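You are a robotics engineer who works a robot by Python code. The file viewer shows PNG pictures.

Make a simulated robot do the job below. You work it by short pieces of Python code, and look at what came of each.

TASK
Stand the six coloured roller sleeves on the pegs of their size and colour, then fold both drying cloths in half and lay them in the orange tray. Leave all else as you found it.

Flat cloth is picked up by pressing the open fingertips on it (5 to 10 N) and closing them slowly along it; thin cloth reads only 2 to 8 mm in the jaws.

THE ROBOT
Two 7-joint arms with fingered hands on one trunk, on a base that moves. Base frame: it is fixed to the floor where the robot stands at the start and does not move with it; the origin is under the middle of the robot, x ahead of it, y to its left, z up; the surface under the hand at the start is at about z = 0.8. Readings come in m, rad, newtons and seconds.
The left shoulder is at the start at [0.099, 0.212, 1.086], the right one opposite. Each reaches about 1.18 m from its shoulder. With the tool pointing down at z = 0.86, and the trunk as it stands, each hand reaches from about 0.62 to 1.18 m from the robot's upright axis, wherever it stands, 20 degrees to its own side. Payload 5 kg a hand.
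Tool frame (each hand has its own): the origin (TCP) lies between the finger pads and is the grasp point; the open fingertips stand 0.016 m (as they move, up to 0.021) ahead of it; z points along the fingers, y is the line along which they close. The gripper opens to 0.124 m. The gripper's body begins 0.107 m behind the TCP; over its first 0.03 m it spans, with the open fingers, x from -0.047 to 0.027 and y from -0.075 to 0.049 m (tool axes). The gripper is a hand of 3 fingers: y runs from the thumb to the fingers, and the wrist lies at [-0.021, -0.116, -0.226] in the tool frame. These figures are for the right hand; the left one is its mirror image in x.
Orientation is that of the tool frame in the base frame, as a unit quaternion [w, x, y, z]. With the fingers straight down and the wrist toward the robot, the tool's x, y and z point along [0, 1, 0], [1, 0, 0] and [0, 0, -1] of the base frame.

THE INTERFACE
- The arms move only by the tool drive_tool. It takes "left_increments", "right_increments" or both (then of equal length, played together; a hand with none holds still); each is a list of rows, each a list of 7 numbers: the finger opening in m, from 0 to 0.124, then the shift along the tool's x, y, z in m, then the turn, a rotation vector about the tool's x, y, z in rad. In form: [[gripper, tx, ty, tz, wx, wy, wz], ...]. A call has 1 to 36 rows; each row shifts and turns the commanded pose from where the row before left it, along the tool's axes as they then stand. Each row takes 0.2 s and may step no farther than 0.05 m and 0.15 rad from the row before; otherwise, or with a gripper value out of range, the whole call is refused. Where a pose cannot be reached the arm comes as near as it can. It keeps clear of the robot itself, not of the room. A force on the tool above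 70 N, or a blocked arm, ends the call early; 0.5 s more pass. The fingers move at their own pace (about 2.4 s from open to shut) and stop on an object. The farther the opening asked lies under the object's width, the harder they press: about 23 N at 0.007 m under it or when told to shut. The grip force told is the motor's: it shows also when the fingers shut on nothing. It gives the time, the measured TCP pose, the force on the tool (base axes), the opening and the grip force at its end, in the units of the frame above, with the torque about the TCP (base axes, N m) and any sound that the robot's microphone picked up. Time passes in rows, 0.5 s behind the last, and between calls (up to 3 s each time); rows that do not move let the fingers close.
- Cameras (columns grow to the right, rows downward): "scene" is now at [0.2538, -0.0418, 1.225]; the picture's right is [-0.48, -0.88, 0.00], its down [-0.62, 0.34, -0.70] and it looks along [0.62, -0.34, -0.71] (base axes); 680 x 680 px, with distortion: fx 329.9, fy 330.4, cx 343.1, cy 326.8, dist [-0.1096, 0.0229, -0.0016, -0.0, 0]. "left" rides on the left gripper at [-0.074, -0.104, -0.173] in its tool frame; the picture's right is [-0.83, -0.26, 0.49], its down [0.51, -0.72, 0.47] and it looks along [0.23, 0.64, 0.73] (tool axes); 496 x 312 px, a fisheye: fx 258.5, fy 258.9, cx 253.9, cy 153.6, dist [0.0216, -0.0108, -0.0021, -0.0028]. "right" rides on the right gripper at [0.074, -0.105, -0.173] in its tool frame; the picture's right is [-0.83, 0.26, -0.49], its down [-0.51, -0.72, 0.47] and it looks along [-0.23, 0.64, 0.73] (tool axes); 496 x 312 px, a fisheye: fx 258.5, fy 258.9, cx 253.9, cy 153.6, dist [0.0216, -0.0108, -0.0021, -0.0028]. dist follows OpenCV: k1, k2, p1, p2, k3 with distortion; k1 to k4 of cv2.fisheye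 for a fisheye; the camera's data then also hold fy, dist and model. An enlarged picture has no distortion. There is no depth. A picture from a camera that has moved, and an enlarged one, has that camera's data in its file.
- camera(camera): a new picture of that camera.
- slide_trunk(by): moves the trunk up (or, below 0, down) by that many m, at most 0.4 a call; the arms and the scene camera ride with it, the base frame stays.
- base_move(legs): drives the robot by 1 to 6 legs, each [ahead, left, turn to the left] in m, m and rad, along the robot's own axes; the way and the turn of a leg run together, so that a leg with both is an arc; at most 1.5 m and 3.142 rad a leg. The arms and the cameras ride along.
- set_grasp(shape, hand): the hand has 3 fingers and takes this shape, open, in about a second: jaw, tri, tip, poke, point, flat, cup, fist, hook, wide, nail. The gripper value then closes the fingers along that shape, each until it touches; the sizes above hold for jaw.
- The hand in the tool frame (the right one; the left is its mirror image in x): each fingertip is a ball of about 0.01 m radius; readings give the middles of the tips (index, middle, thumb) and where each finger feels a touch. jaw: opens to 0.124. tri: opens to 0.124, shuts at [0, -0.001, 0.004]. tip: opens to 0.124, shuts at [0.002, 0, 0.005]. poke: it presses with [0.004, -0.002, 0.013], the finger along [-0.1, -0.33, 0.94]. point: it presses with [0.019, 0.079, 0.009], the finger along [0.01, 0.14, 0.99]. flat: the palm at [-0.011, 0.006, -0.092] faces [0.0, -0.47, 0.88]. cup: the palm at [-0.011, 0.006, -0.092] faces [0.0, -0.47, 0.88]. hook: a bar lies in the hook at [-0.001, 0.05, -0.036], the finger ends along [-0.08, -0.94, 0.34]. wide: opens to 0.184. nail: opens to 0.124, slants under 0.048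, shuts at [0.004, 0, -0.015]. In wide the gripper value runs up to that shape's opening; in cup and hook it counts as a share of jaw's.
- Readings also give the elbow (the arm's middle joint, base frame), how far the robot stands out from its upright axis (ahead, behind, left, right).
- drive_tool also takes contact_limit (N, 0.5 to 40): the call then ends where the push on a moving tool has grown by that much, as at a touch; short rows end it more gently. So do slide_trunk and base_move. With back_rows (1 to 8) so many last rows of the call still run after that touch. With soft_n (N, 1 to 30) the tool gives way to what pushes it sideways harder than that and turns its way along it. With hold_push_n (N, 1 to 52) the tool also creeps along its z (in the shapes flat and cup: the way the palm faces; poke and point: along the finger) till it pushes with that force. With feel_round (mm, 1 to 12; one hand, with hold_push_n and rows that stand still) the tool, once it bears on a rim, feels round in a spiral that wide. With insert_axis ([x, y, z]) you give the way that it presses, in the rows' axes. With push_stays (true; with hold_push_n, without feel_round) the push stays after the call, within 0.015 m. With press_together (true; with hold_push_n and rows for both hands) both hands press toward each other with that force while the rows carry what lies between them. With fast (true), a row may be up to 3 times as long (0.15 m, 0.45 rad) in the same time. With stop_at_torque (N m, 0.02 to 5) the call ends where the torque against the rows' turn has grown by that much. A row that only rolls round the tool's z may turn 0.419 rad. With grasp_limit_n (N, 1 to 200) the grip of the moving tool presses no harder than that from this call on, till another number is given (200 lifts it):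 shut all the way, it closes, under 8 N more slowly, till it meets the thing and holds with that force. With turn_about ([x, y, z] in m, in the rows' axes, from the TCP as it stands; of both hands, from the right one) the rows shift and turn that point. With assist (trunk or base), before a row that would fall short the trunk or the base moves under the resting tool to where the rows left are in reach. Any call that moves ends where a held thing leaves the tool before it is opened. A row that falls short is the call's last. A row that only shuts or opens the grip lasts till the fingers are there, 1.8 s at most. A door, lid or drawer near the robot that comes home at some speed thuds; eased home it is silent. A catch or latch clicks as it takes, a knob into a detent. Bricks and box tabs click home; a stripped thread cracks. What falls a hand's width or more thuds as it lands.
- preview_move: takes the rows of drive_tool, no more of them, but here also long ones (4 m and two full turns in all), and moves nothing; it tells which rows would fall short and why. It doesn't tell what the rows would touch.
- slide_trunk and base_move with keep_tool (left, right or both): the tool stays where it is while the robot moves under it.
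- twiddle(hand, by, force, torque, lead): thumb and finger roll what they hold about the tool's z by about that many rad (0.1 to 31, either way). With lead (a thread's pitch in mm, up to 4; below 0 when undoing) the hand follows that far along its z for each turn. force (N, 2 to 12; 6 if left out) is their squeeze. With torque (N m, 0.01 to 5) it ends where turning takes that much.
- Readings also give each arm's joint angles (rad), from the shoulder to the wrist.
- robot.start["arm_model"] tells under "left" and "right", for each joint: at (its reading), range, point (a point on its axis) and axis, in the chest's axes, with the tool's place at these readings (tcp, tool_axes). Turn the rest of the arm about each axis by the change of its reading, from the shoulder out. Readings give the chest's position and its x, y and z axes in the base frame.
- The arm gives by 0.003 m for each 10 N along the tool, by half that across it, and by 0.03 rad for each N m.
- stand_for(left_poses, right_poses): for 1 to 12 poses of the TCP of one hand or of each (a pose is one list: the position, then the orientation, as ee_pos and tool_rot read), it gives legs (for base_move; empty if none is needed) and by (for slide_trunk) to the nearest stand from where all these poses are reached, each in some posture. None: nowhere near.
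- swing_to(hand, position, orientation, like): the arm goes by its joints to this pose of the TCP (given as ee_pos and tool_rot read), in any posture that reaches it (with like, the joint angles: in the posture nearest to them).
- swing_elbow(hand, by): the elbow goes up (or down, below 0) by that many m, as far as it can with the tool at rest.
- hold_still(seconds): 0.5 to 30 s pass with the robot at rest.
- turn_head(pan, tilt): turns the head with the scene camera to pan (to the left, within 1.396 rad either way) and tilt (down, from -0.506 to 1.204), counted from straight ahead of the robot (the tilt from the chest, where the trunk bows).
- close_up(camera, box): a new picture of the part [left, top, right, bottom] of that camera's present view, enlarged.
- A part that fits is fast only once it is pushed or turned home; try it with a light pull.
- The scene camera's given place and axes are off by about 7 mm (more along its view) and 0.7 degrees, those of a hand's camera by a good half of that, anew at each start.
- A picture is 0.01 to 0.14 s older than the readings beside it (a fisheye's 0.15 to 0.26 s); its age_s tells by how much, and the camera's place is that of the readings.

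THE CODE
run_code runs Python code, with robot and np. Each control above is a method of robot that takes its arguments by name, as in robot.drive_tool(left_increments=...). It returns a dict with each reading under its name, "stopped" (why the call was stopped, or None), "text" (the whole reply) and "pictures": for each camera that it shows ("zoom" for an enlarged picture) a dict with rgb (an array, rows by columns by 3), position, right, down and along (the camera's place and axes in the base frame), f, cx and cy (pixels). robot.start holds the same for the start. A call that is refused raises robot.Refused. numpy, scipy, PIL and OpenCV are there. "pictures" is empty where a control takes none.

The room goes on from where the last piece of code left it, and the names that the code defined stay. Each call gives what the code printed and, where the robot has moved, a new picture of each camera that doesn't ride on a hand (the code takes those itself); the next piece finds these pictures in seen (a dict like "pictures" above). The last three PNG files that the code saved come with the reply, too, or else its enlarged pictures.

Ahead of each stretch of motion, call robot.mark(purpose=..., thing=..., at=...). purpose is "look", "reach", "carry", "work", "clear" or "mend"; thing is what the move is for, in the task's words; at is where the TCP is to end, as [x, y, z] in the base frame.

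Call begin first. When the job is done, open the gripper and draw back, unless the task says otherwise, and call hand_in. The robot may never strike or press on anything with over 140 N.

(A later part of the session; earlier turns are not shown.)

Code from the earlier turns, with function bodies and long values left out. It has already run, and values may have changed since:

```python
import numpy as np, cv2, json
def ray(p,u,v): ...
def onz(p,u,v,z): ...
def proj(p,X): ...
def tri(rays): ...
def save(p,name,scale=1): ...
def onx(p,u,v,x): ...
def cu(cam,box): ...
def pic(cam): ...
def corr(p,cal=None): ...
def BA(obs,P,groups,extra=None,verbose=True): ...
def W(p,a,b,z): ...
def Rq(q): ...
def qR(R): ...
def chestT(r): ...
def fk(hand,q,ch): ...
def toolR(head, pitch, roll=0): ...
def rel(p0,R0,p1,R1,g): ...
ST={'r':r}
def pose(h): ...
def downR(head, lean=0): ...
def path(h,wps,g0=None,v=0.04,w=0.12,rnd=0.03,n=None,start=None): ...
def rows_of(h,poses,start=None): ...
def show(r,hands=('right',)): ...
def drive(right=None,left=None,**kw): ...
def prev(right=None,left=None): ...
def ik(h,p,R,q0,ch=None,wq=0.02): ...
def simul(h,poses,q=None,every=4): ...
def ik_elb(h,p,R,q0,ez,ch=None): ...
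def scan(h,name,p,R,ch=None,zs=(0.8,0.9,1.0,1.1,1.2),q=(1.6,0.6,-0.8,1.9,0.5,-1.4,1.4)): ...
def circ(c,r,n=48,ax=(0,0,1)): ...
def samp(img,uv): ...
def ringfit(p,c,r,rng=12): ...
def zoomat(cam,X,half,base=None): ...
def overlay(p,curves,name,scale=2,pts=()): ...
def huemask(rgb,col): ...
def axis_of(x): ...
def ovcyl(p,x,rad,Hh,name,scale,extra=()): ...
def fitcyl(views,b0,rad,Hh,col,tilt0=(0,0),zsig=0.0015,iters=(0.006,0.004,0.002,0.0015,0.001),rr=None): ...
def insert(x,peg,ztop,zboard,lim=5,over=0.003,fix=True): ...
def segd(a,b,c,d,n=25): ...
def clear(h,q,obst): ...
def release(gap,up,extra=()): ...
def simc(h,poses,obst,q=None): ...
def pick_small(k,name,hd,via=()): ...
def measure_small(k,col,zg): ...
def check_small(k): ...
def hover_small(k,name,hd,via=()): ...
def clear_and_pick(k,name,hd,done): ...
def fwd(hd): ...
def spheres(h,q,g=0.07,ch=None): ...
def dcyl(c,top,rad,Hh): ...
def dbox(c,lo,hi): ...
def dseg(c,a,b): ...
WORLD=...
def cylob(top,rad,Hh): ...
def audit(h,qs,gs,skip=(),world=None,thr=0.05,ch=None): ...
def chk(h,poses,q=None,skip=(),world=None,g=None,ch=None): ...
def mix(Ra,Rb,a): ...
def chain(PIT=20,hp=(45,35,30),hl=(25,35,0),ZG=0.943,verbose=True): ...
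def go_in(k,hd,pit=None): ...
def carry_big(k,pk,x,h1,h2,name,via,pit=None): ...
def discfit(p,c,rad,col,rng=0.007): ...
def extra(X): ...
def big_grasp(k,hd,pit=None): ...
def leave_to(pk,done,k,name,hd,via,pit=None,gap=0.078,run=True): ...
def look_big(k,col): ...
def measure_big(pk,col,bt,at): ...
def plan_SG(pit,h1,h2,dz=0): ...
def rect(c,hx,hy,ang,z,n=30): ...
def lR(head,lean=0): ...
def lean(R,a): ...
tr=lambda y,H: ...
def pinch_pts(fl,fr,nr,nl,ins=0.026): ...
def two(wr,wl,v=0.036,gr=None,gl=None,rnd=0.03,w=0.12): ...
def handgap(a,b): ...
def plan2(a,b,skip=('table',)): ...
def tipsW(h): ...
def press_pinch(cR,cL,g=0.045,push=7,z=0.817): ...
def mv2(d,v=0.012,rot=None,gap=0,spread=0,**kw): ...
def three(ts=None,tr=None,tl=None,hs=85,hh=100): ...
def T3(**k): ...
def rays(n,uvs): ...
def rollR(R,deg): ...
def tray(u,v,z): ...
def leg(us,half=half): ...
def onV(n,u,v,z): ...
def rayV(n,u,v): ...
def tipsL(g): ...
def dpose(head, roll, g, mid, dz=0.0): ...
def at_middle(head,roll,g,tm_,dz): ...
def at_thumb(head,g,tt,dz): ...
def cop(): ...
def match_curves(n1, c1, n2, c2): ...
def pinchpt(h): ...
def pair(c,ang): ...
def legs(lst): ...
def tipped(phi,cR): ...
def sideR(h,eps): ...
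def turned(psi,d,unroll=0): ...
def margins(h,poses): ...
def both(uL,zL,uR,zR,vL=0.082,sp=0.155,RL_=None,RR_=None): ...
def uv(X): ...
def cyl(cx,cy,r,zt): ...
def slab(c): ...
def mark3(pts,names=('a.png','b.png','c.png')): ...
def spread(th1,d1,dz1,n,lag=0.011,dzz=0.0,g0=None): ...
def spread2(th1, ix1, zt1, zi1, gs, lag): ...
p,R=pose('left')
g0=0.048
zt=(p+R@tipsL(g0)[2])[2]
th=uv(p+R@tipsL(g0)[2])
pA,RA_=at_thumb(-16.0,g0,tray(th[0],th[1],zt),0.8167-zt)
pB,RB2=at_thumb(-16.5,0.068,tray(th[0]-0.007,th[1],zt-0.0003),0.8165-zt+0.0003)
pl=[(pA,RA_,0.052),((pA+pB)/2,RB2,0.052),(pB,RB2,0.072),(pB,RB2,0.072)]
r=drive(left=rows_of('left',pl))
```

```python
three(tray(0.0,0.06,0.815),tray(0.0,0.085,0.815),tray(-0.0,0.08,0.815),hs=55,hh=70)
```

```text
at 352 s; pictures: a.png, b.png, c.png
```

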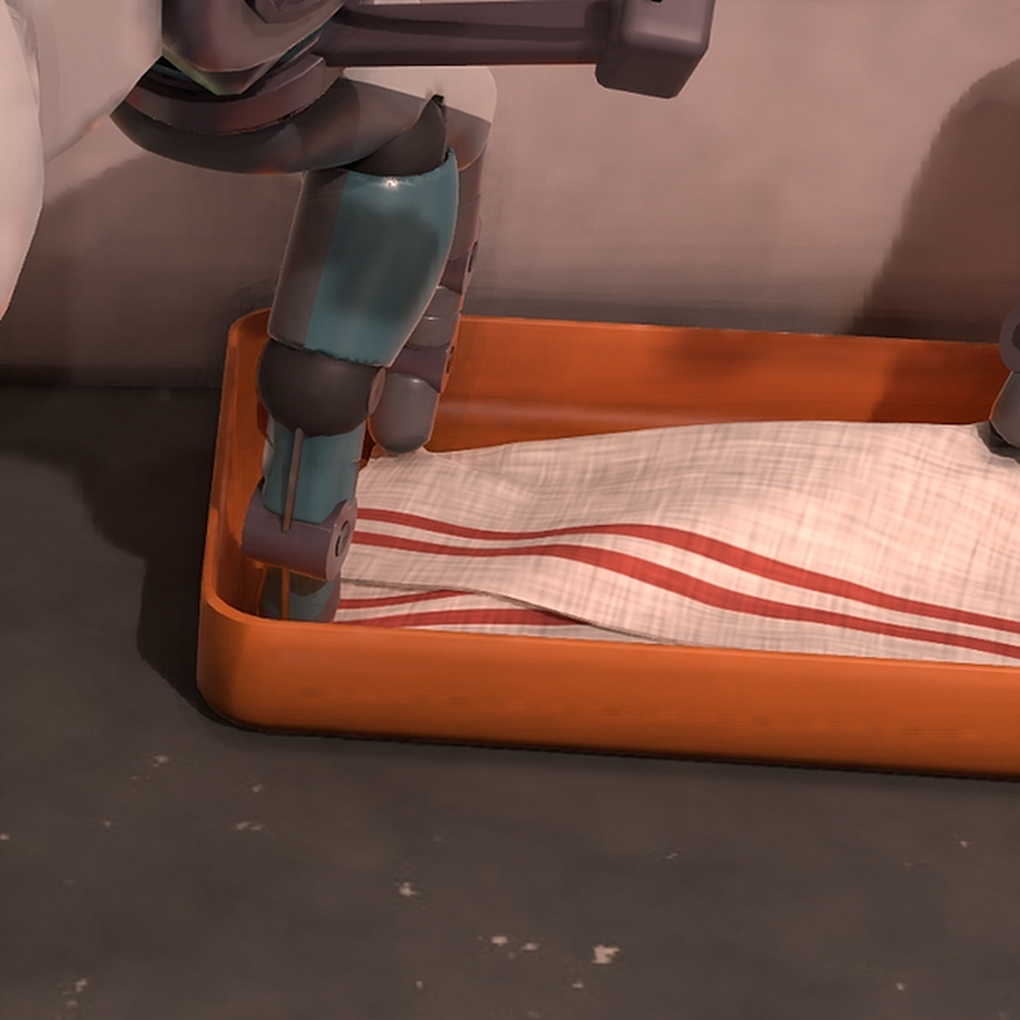

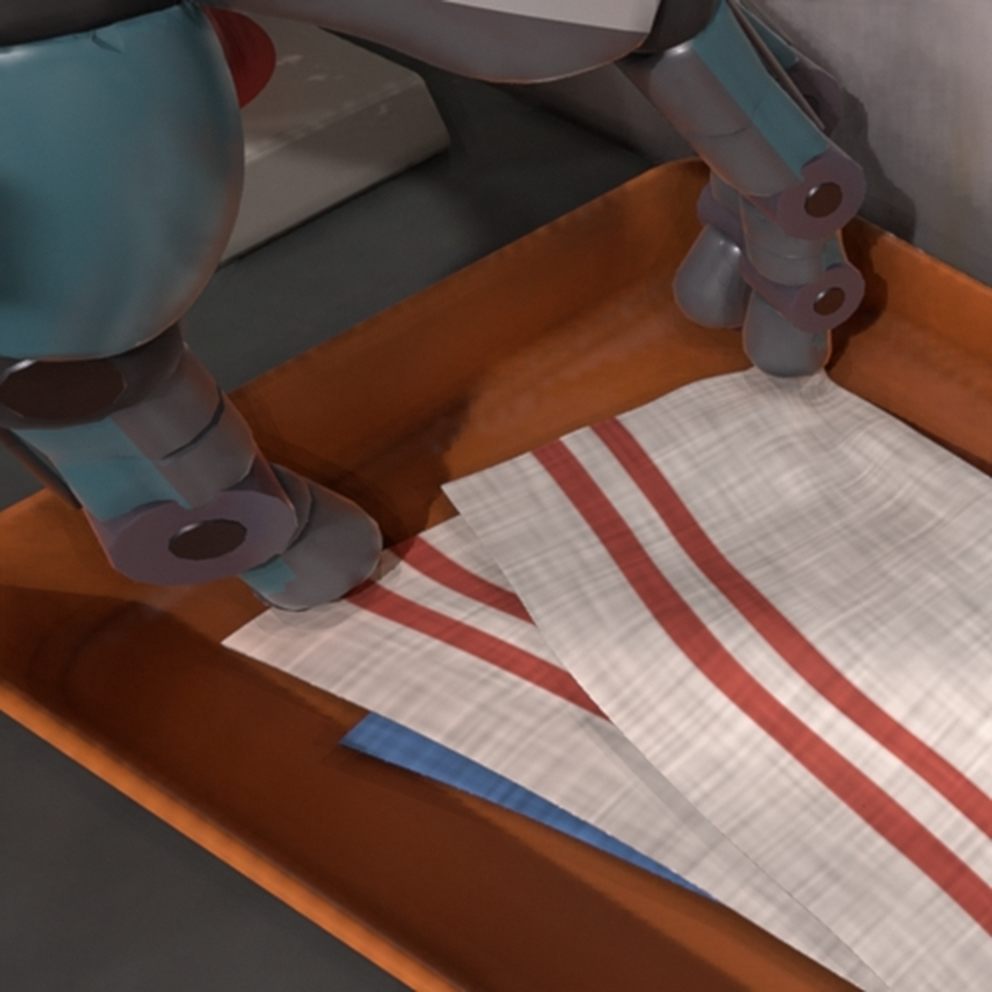

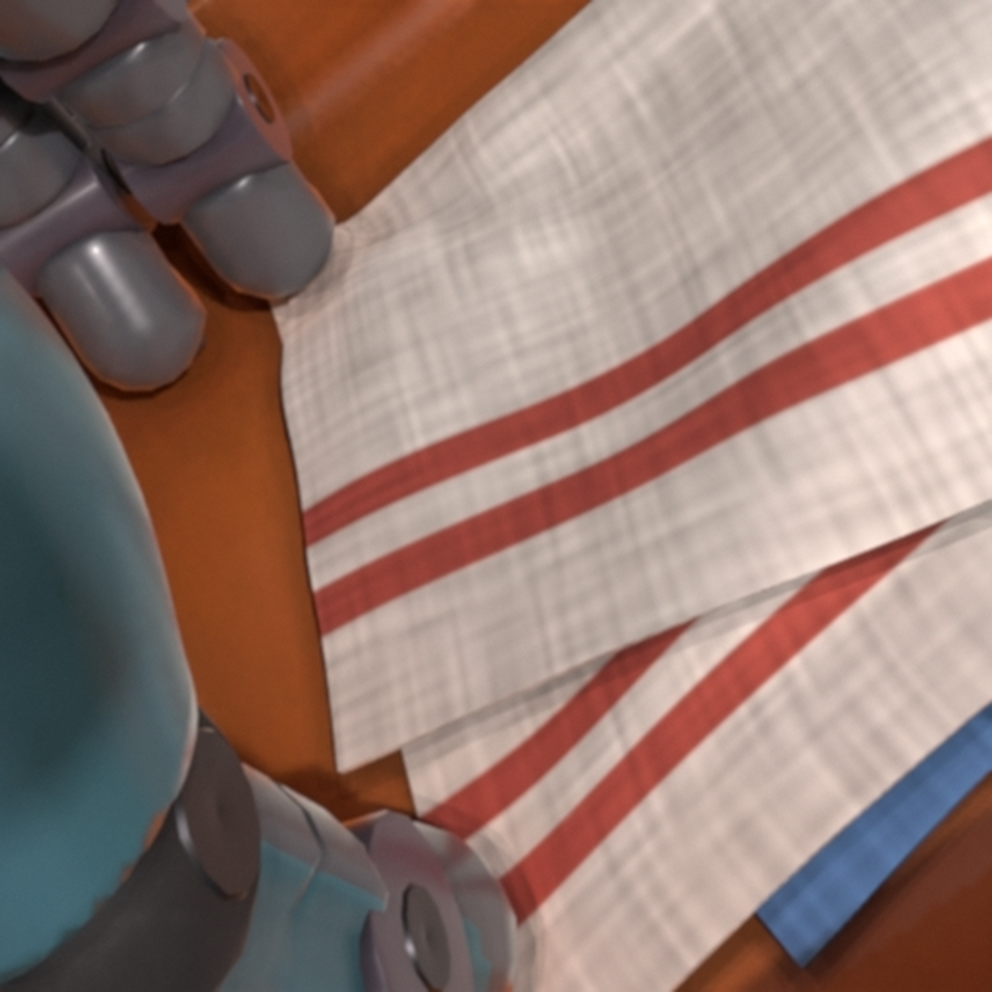

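```python
for k,a in dict(BL=dict(r=(221,643)),).items(): print(k,uv(onV('r',221,643,0.803)))
for k,a in dict(TL=dict(r=(442,486),l=(339,772)),blueTL=dict(r=(339,742),l=(804,968)),Tst1near=dict(r=(530,451),l=(323,635)),Bst2far=dict(r=(415,536),l=(420,817)),F=dict(r=(826,372),l=(338,224))).items():
    X,e=T3(**a);print(k,uv(X),e)
three(tray(0,0.0,0.815),tray(0.0,-0.04,0.815),tray(0.0,-0.02,0.815),hs=80,hh=110)
```

```text
BL [-0.0588  0.1213  0.803 ]
TL [-0.0164  0.1161  0.8093] [0.9 0.9]
blueTL [-0.0642  0.0828  0.8092] [0.7 0.7]
Tst1near [-0.0011  0.1094  0.8105] [0.9 0.9]
Bst2far [-0.0274  0.1098  0.8094] [0.6 0.6]
F [0.0526 0.0784 0.8089] [1.4 1.4]
at 352 s; pictures: a.png, b.png, c.png
```

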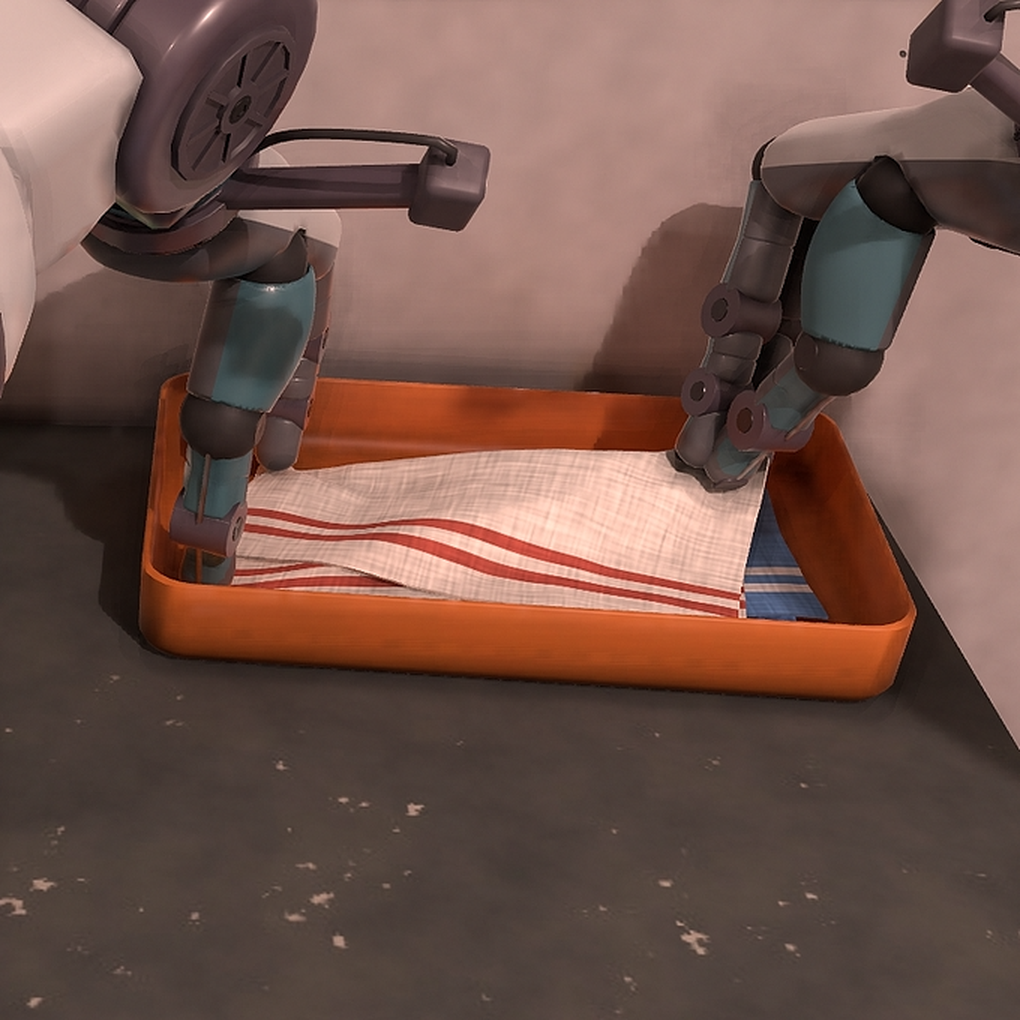

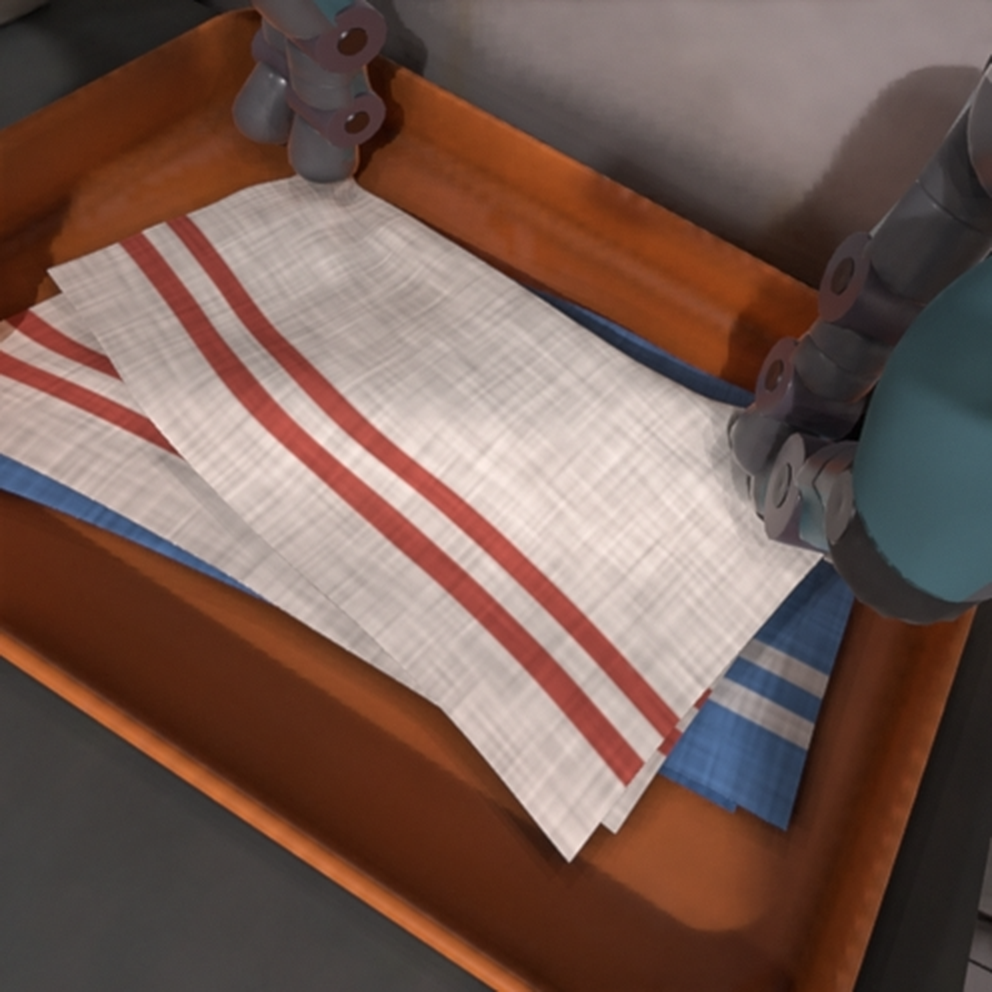

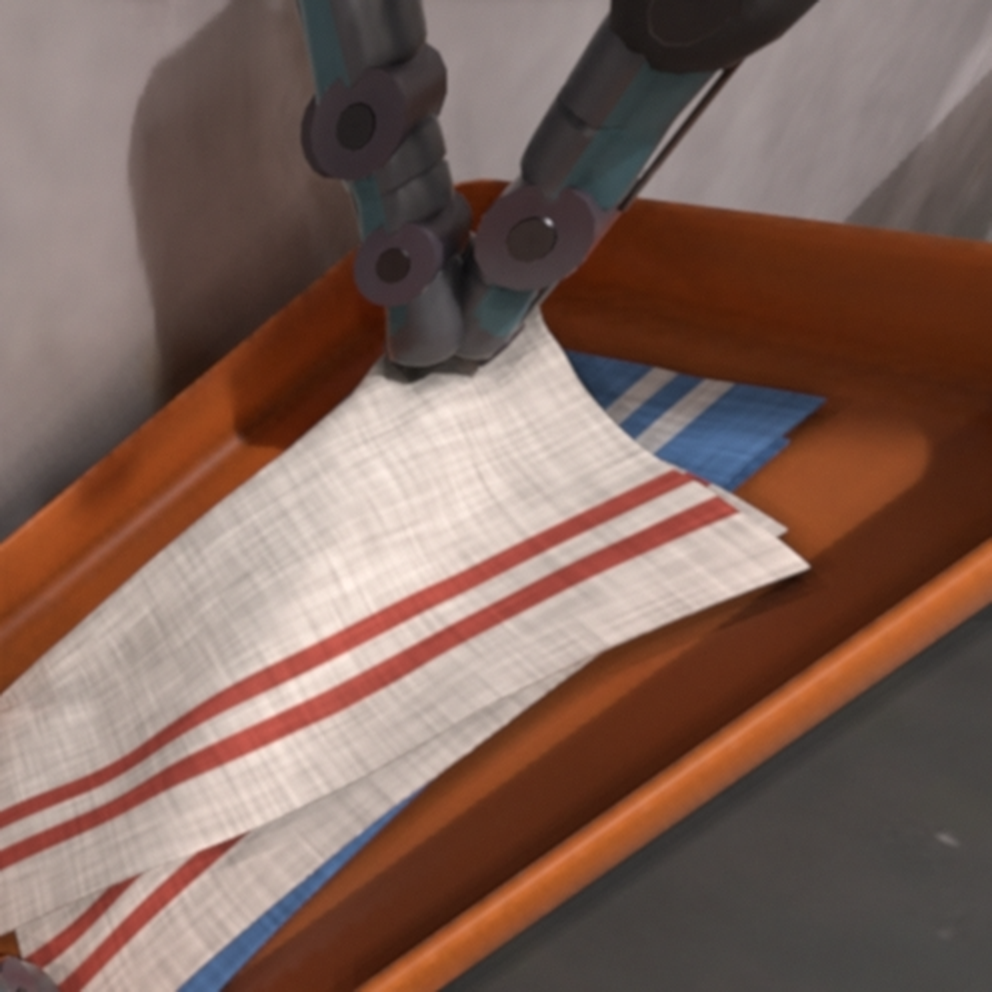

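```python
p,R=pose('left')
pl=[(p+[-0.001,0,0.001],R,0.058),(p+[-0.002,0,0.006],R,0.058),(p+[-0.003,0,0.018],R,0.058),(p+[-0.004,-0.002,0.032],R,0.058),(p+[-0.004,-0.004,0.040],R,0.058)]
robot.mark(purpose='clear',thing='white drying cloth',at=[float(x) for x in pl[-1][0]])
r=drive(left=rows_of('left',pl))
print([uv(t) for t in tipsW('left')]);cop()
```

```text
t 353.9 stopped: stopped in row 5 (left hand): the held thing left the tool; the commanded pose is now the measured one
left pos [0.9779, -0.3668, 0.8421] rot [0.012, 0.802, 0.597, 0.009] F [0.6, 0.4, 0.7] gap 0.0544 grip 0.0 elbow [0.5576, -0.0135, 0.9567] q [1.899, 0.197, -1.061, 1.185, 0.754, -1.267, 0.564]
   left joints allow a turn about the tool's z of : [1.396, -1.571]
   stopped in row 5 (left hand) : the held thing left the tool; the commanded pose is now the measured one
[array([0.0427, 0.0881, 0.8385]), array([0.0477, 0.11  , 0.8379]), array([-0.0307,  0.1122,  0.8374])]
right [ 0.1 -0.4 -0.1] [-0.03  0.01 -0.03] cop 0.116 0.236 [[0.9797, -0.5494, 0.8425], [0.9862, -0.5711, 0.8342], [0.9741, -0.5594, 0.8408]]
left [0.6 0.4 0.7] [0.03 0.01 0.02] cop -0.028 0.034 [[1.0122, -0.3853, 0.8385], [1.0188, -0.3639, 0.8379], [0.9408, -0.3558, 0.8374]]
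at 354 s; pictures: scene
```

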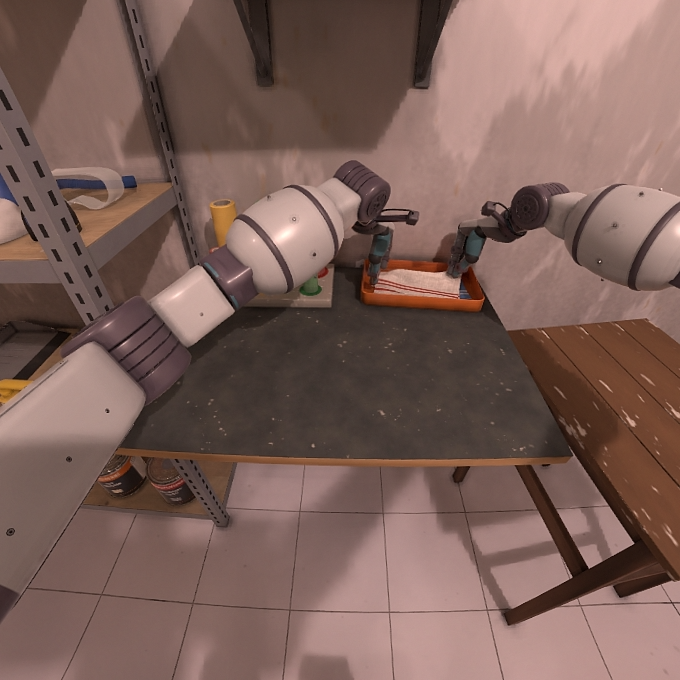

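```python
three(tray(0.0,0.02,0.815),tray(0.0,0.065,0.815),tray(-0.01,0.06,0.815),hs=70,hh=75)
```

```text
at 354 s; pictures: a.png, b.png, c.png
```

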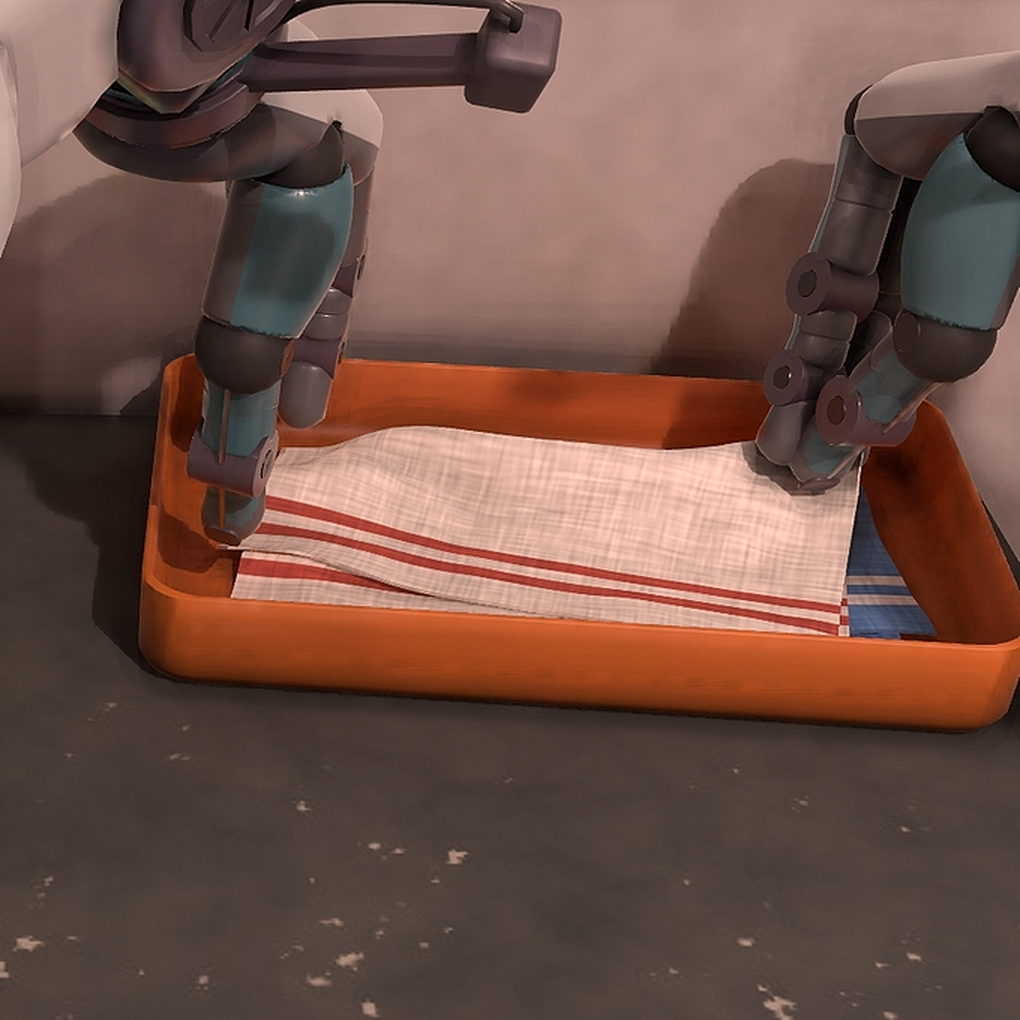

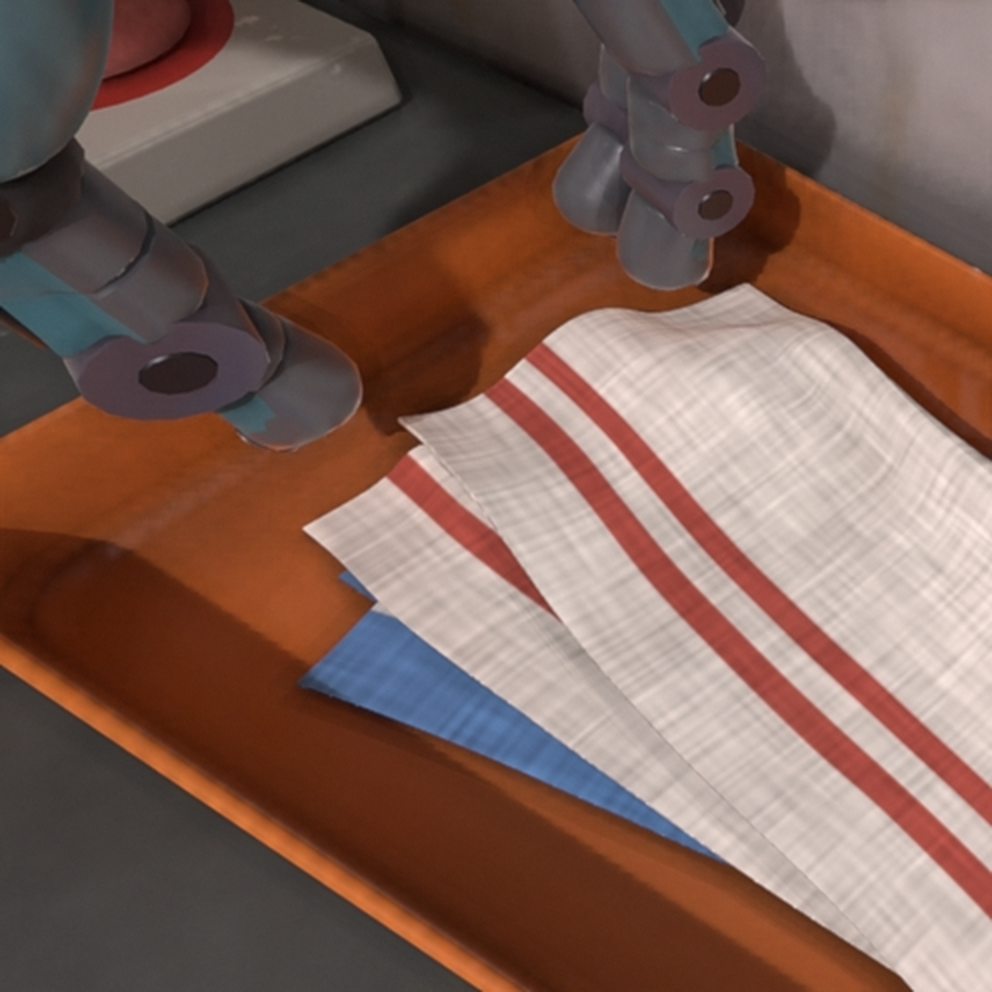

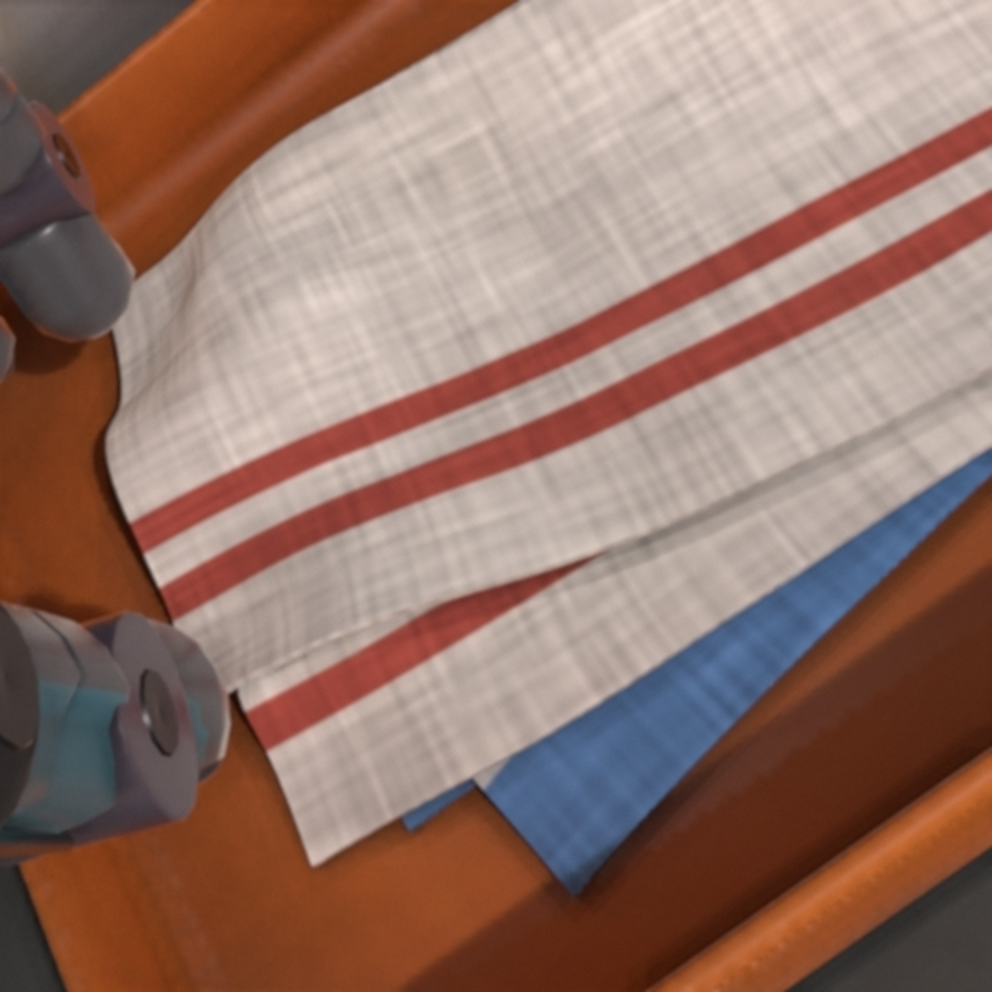

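```python
for k,a in dict(BL=dict(r=(303,527),l=(314,866)),TL=dict(s=(213,545),r=(398,419)),blueTL=dict(r=(299,683),l=(576,896)),blueBL=dict(r=(338,577),l=(410,830)),
  Tst1near=dict(r=(485,394),l=(176,620)),Tst2far=dict(r=(542,344),l=(131,524)),Bst1near=dict(r=(388,476),l=(270,749)),Bst1far=dict(r=(408,455),l=(246,713))).items():
    X,e=T3(**a);print(k,uv(X),e)
for z in (0.805,0.81,0.815): print('F',uv(onV('r',746,284,z)),'edge',uv(onV('r',665,313,z)),uv(onV('l',119,400,z)))
for z in (0.815,0.82,0.825): print('hump',uv(onV('r',585,313,z)),uv(onV('l',105,450,z)), 'foldbump',uv(onV('r',830,325,z)),uv(onV('s',425,426,z)),uv(onV('l',260,165,z)))
```

```text
BL [-0.0394  0.1111  0.8039] [1.5 1.5]
TL [-0.0105  0.1179  0.8078] [0.3 0.3]
blueTL [-0.0623  0.0833  0.803 ] [1. 1.]
blueBL [-0.0437  0.0969  0.8032] [1.1 1.1]
Tst1near [0.0029 0.1106 0.8052] [1.9 1.9]
Tst2far [0.0177 0.1074 0.8115] [1.8 1.8]
Bst1near [-0.0231  0.1078  0.8053] [1.7 1.7]
Bst1far [-0.0177  0.1076  0.8073] [1.5 1.5]
F [0.0658 0.0923 0.805 ] edge [0.0463 0.1003 0.805 ] [0.0412 0.099  0.805 ]
F [0.0625 0.0885 0.81  ] edge [0.0435 0.0963 0.81  ] [0.0375 0.098  0.81  ]
F [0.0592 0.0846 0.815 ] edge [0.0406 0.0922 0.815 ] [0.0337 0.0969 0.815 ]
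hump [0.0303 0.1059 0.815 ] [0.0277 0.1033 0.815 ] foldbump [0.06   0.0594 0.815 ] [0.0678 0.0408 0.815 ] [0.0534 0.0533 0.815 ]
hump [0.0277 0.1016 0.82  ] [0.0241 0.1021 0.82  ] foldbump [0.0566 0.0561 0.82  ] [0.0586 0.042  0.82  ] [0.0492 0.0533 0.82  ]
hump [0.0251 0.0972 0.825 ] [0.0205 0.1009 0.825 ] foldbump [0.0533 0.0528 0.825 ] [0.0494 0.0431 0.825 ] [0.0449 0.0533 0.825 ]
at 354 s; pictures: none, as the robot has not moved
```

```python
p,R=pose('right')
pl=[(p+[-0.002,0,0],R,0.03),(p+[-0.004,0,0],R,0.03),(p+[-0.005,0,0.001],R,0.03),(p+[-0.005,0,0.003],R,0.03),(p+[-0.006,0,0.012],R,0.03),(p+[-0.008,0,0.026],R,0.03),(p+[-0.011,0,0.04],R,0.03),(p+[-0.013,0,0.047],R,0.03)]
chk('right',pl);chk('right',pl,g=0.065)
print([uv(t) for t in tipsW('right')])
three(tray(0.01,-0.08,0.82),tray(0.01,-0.08,0.82),tray(0.01,-0.08,0.82),hs=45,hh=55)
```

```text
near: {'table': (0.024, 'tip', 1), 'wall': (0.013, 'mcp', 0)} | joint margin 0.75 j1 | max step 0.02 | q [ 2.22  0.83 -1.57  1.31  1.54 -0.85  0.51] elb [ 0.45 -0.82  1.09]
  near: {'table': (0.025, 'tip', 2), 'wall': (0.009, 'pip', 0)} | joint margin 0.75 j1 | max step 0.02 | q [ 2.22  0.83 -1.57  1.31  1.54 -0.85  0.51] elb [ 0.45 -0.82  1.09]
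[array([ 0.0226, -0.0779,  0.8425]), array([ 0.0307, -0.0991,  0.8342]), array([ 0.0178, -0.0883,  0.8408])]
at 354 s; pictures: a.png, b.png, c.png
```

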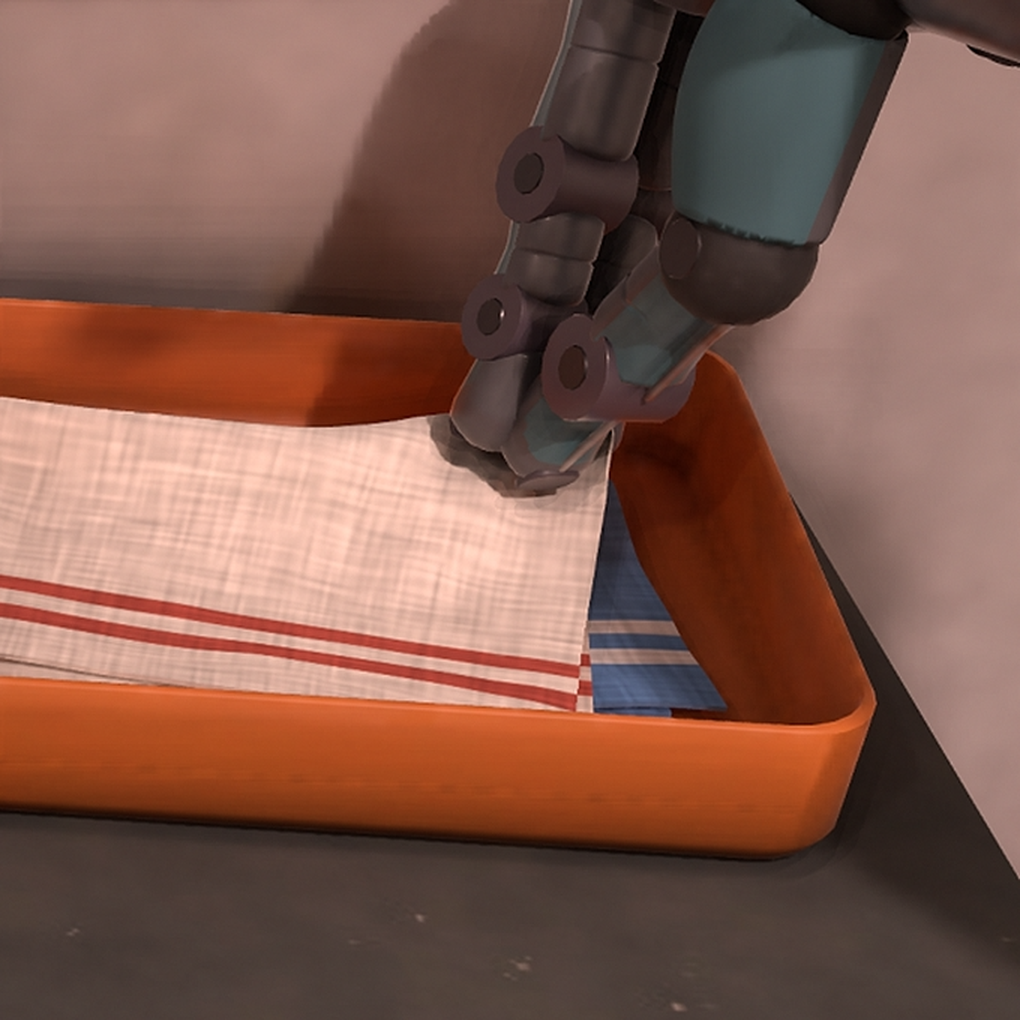

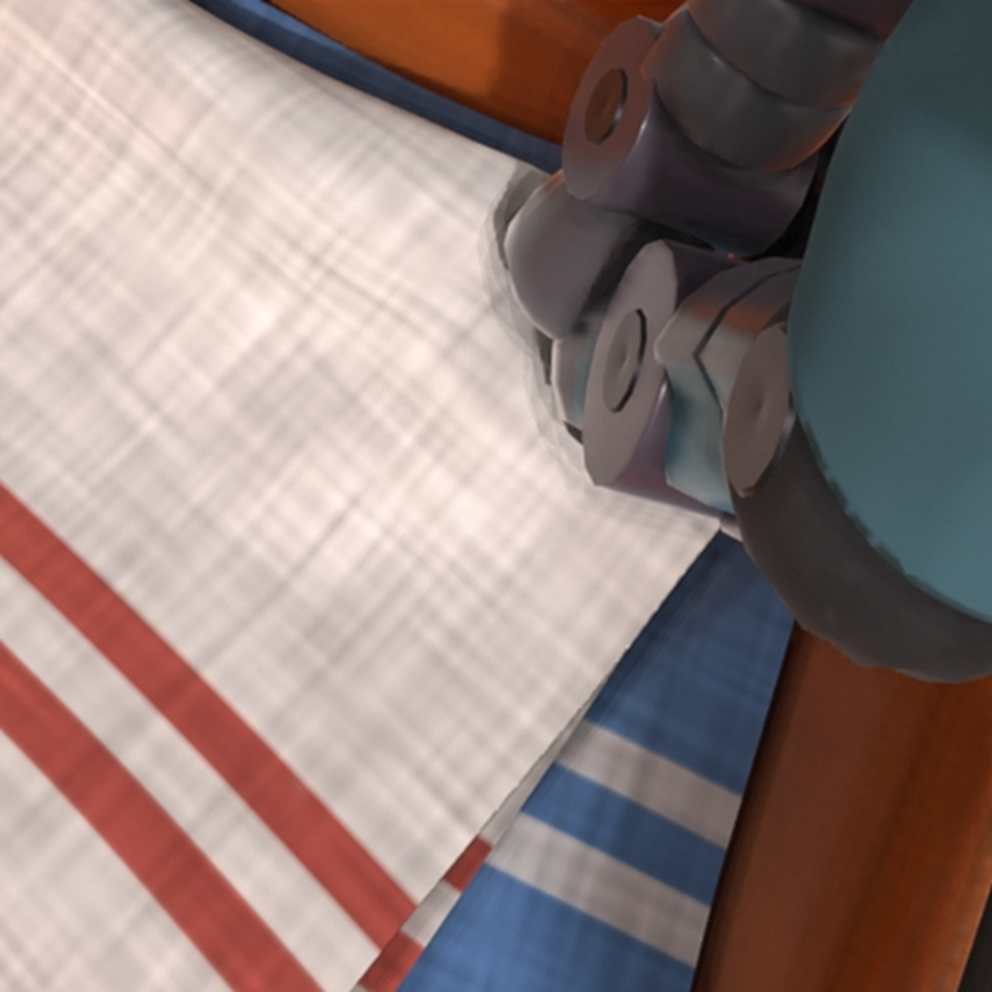

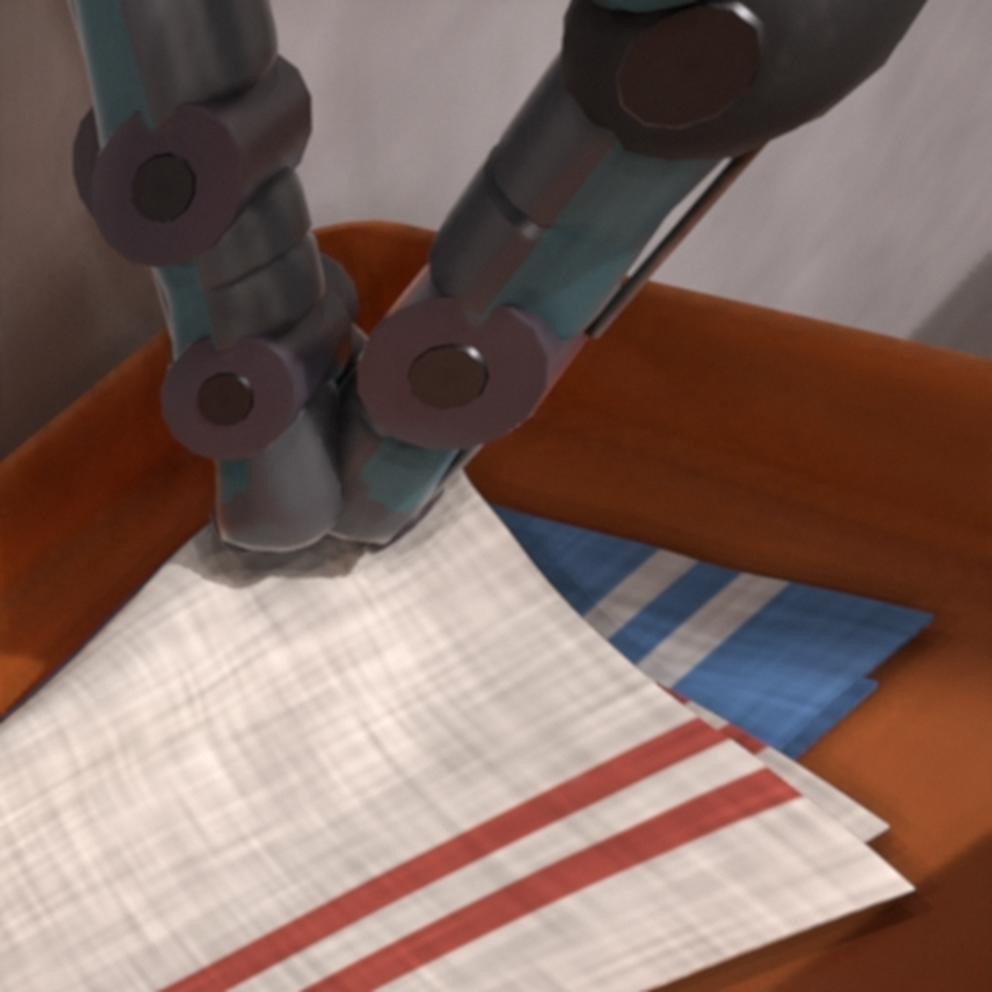

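```python
pH,RH=at_thumb(-25,0.02,tray(-0.006,0.116,0.825),0.013)
print(pH,np.degrees(np.arcsin(RH[2,1])),[uv(pH+RH@t) for t in tipsL(0.02)])
pl=path('left',[(pH+[0,0,0.008],RH,0.02),(pH,RH,0.02)],v=0.02,w=0.11,rnd=0.008)
pl=[(a,b,0.02) for a,b,_ in pl]
for a,b,g in pl: print([uv(a+b@t) for t in tipsL(0.035)])
chk('left',pl)
pE=pH+[-0.04,0.005,-0.01];chk('left',path('left',[(pH,RH,0.02),(pE,RH,0.02)]))
```

```text
[ 0.9818 -0.3618  0.8356] 20.29248025766569 [array([0.0271, 0.0936, 0.838 ]), array([0.0357, 0.117 , 0.8375]), array([-0.006,  0.116,  0.825])]
[array([0.0329, 0.0895, 0.8387]), array([0.0381, 0.1138, 0.8383]), array([-0.0196,  0.111 ,  0.837 ])]
[array([0.0334, 0.0898, 0.8411]), array([0.0394, 0.114 , 0.8406]), array([-0.0182,  0.1129,  0.8354])]
[array([0.0337, 0.0902, 0.844 ]), array([0.0407, 0.1141, 0.8434]), array([-0.0162,  0.1151,  0.8334])]
[array([0.0338, 0.0908, 0.8468]), array([0.0418, 0.1144, 0.8462]), array([-0.0141,  0.1172,  0.8315])]
[array([0.0337, 0.0911, 0.8452]), array([0.0423, 0.1145, 0.8447]), array([-0.0126,  0.1185,  0.827 ])]
[array([0.0337, 0.0912, 0.8406]), array([0.0423, 0.1145, 0.8401]), array([-0.0126,  0.1185,  0.8224])]
  near: {'table': (0.015, 'tip', 6), 'wall': (0.028, 'mcp', 0), 'on_pg': (0.049, 'palm', 6)} | joint margin 0.60 j2 | max step 0.09 | q [ 1.77  0.33 -1.04  1.4   0.6  -0.95  0.56] elb [0.53 0.05 0.91]
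  near: {'table': (0.005, 'tip', 6), 'wall': (0.025, 'pip', 0)} | joint margin 0.60 j2 | max step 0.10 | q [ 1.72  0.38 -1.04  1.54  0.56 -1.    0.62] elb [0.51 0.08 0.89]
at 354 s; pictures: none, as the robot has not moved
```

```python
def armclr(h,poses):
    q=np.array(ST['r'][h+'_joint angles']);best={}
    for p,R,g in poses:
        q,e=ik(h,p,R,q,None)
        for nm,c,rad in spheres(h,q,g,None):
            if nm in('elbow','fore','wrist','upper','palm','cam'):
                for k,f in WORLD.items():
                    d=f(c)-rad
                    if d<0.06 and d<best.get((nm,k),9): best[(nm,k)]=round(float(d),3)
    print(best,'elb',np.round(fk(h,q,chestT(ST['r']))[2][3],3))
pH,RH=at_thumb(-24,0.03,tray(-0.006,0.116,0.825),0.0115)
print(pH,np.degrees(np.arcsin(RH[2,1])),[uv(pH+RH@t) for t in tipsL(0.03)])
pl=path('left',[(pH+[0,0,0.008],RH,0.03),(pH,RH,0.03)],v=0.02,w=0.11,rnd=0.008)
pl=[(a,b,0.03) for a,b,_ in pl]
armclr('left',pl+path('left',[(pH+[-0.04,0.005,-0.01],RH,0.03)],start=(pH,RH),g0=0.03));chk('left',pl);print(len(pl))
```

```text
[ 0.9873 -0.3639  0.835 ] 14.487563494518186 [array([0.0377, 0.0906, 0.8365]), array([0.0458, 0.1141, 0.836 ]), array([-0.006,  0.116,  0.825])]
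{('elbow', 'table'): 0.034, ('palm', 'on_pg'): 0.058} elb [0.527 0.059 0.907]
  near: {'table': (0.015, 'tip', 4), 'wall': (0.028, 'mcp', 0)} | joint margin 0.60 j2 | max step 0.09 | q [ 1.81  0.29 -1.05  1.32  0.68 -1.03  0.52] elb [0.54 0.03 0.92]
4
at 354 s; pictures: none, as the robot has not moved
```

```python
robot.mark(purpose='mend',thing='white drying cloth',at=[float(x) for x in pH])
r=drive(left=rows_of('left',pl))
print([uv(t) for t in tipsW('left')]);cop()
```

```text
t 355.2 stopped: None
left pos [0.9867, -0.363, 0.8344] rot [0.105, 0.832, 0.54, 0.069] F [-0.7, 0.0, 0.5] gap 0.0308 grip 0.1 elbow [0.5377, 0.0334, 0.9224] q [1.808, 0.284, -1.044, 1.319, 0.675, -1.035, 0.511]
   left joints allow a turn about the tool's z of : [1.571, -2.094]
[array([0.0342, 0.0931, 0.8363]), array([0.0447, 0.115 , 0.8369]), array([-0.0037,  0.1153,  0.8266])]
right [ 0.1  0.  -0.1] [ 0.   -0.01  0.02] cop -0.084 -0.0 [[0.9792, -0.5498, 0.843], [0.9857, -0.5715, 0.8347], [0.9736, -0.5598, 0.8413]]
left [-0.7  0.   0.5] [-0.02  0.03  0.  ] cop -0.038 -0.04 [[1.004, -0.3797, 0.8363], [1.0162, -0.3586, 0.8369], [0.9679, -0.3547, 0.8266]]
at 355 s; pictures: scene
```

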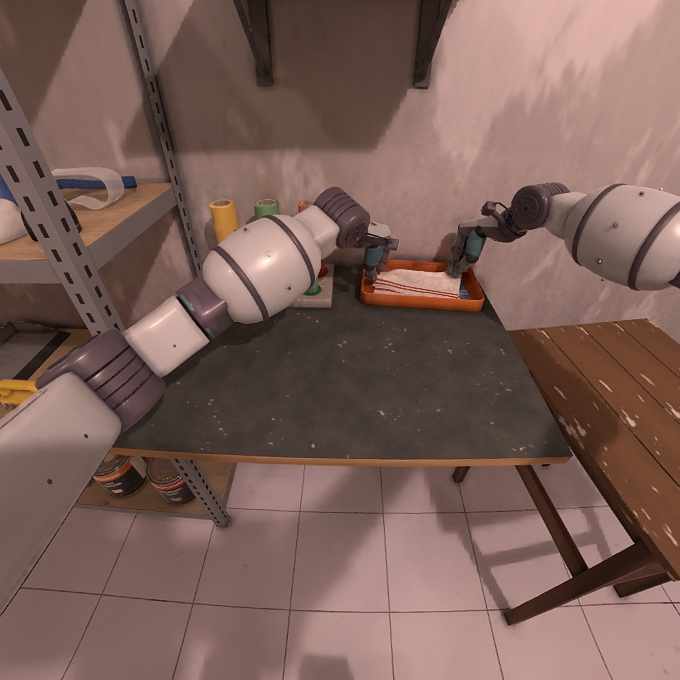

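```python
three(tray(0.0,0.09,0.815),tray(0.0,0.10,0.815),tray(-0.005,0.095,0.815),hs=45,hh=55)
t=tipsW('left')
mark3([(t[0],'lime'),(t[1],'lime'),(t[2],'lime'),([*t[2][:2],0.806],'blue')])
```

```text
at 355 s; pictures: a.png, b.png, c.png
```

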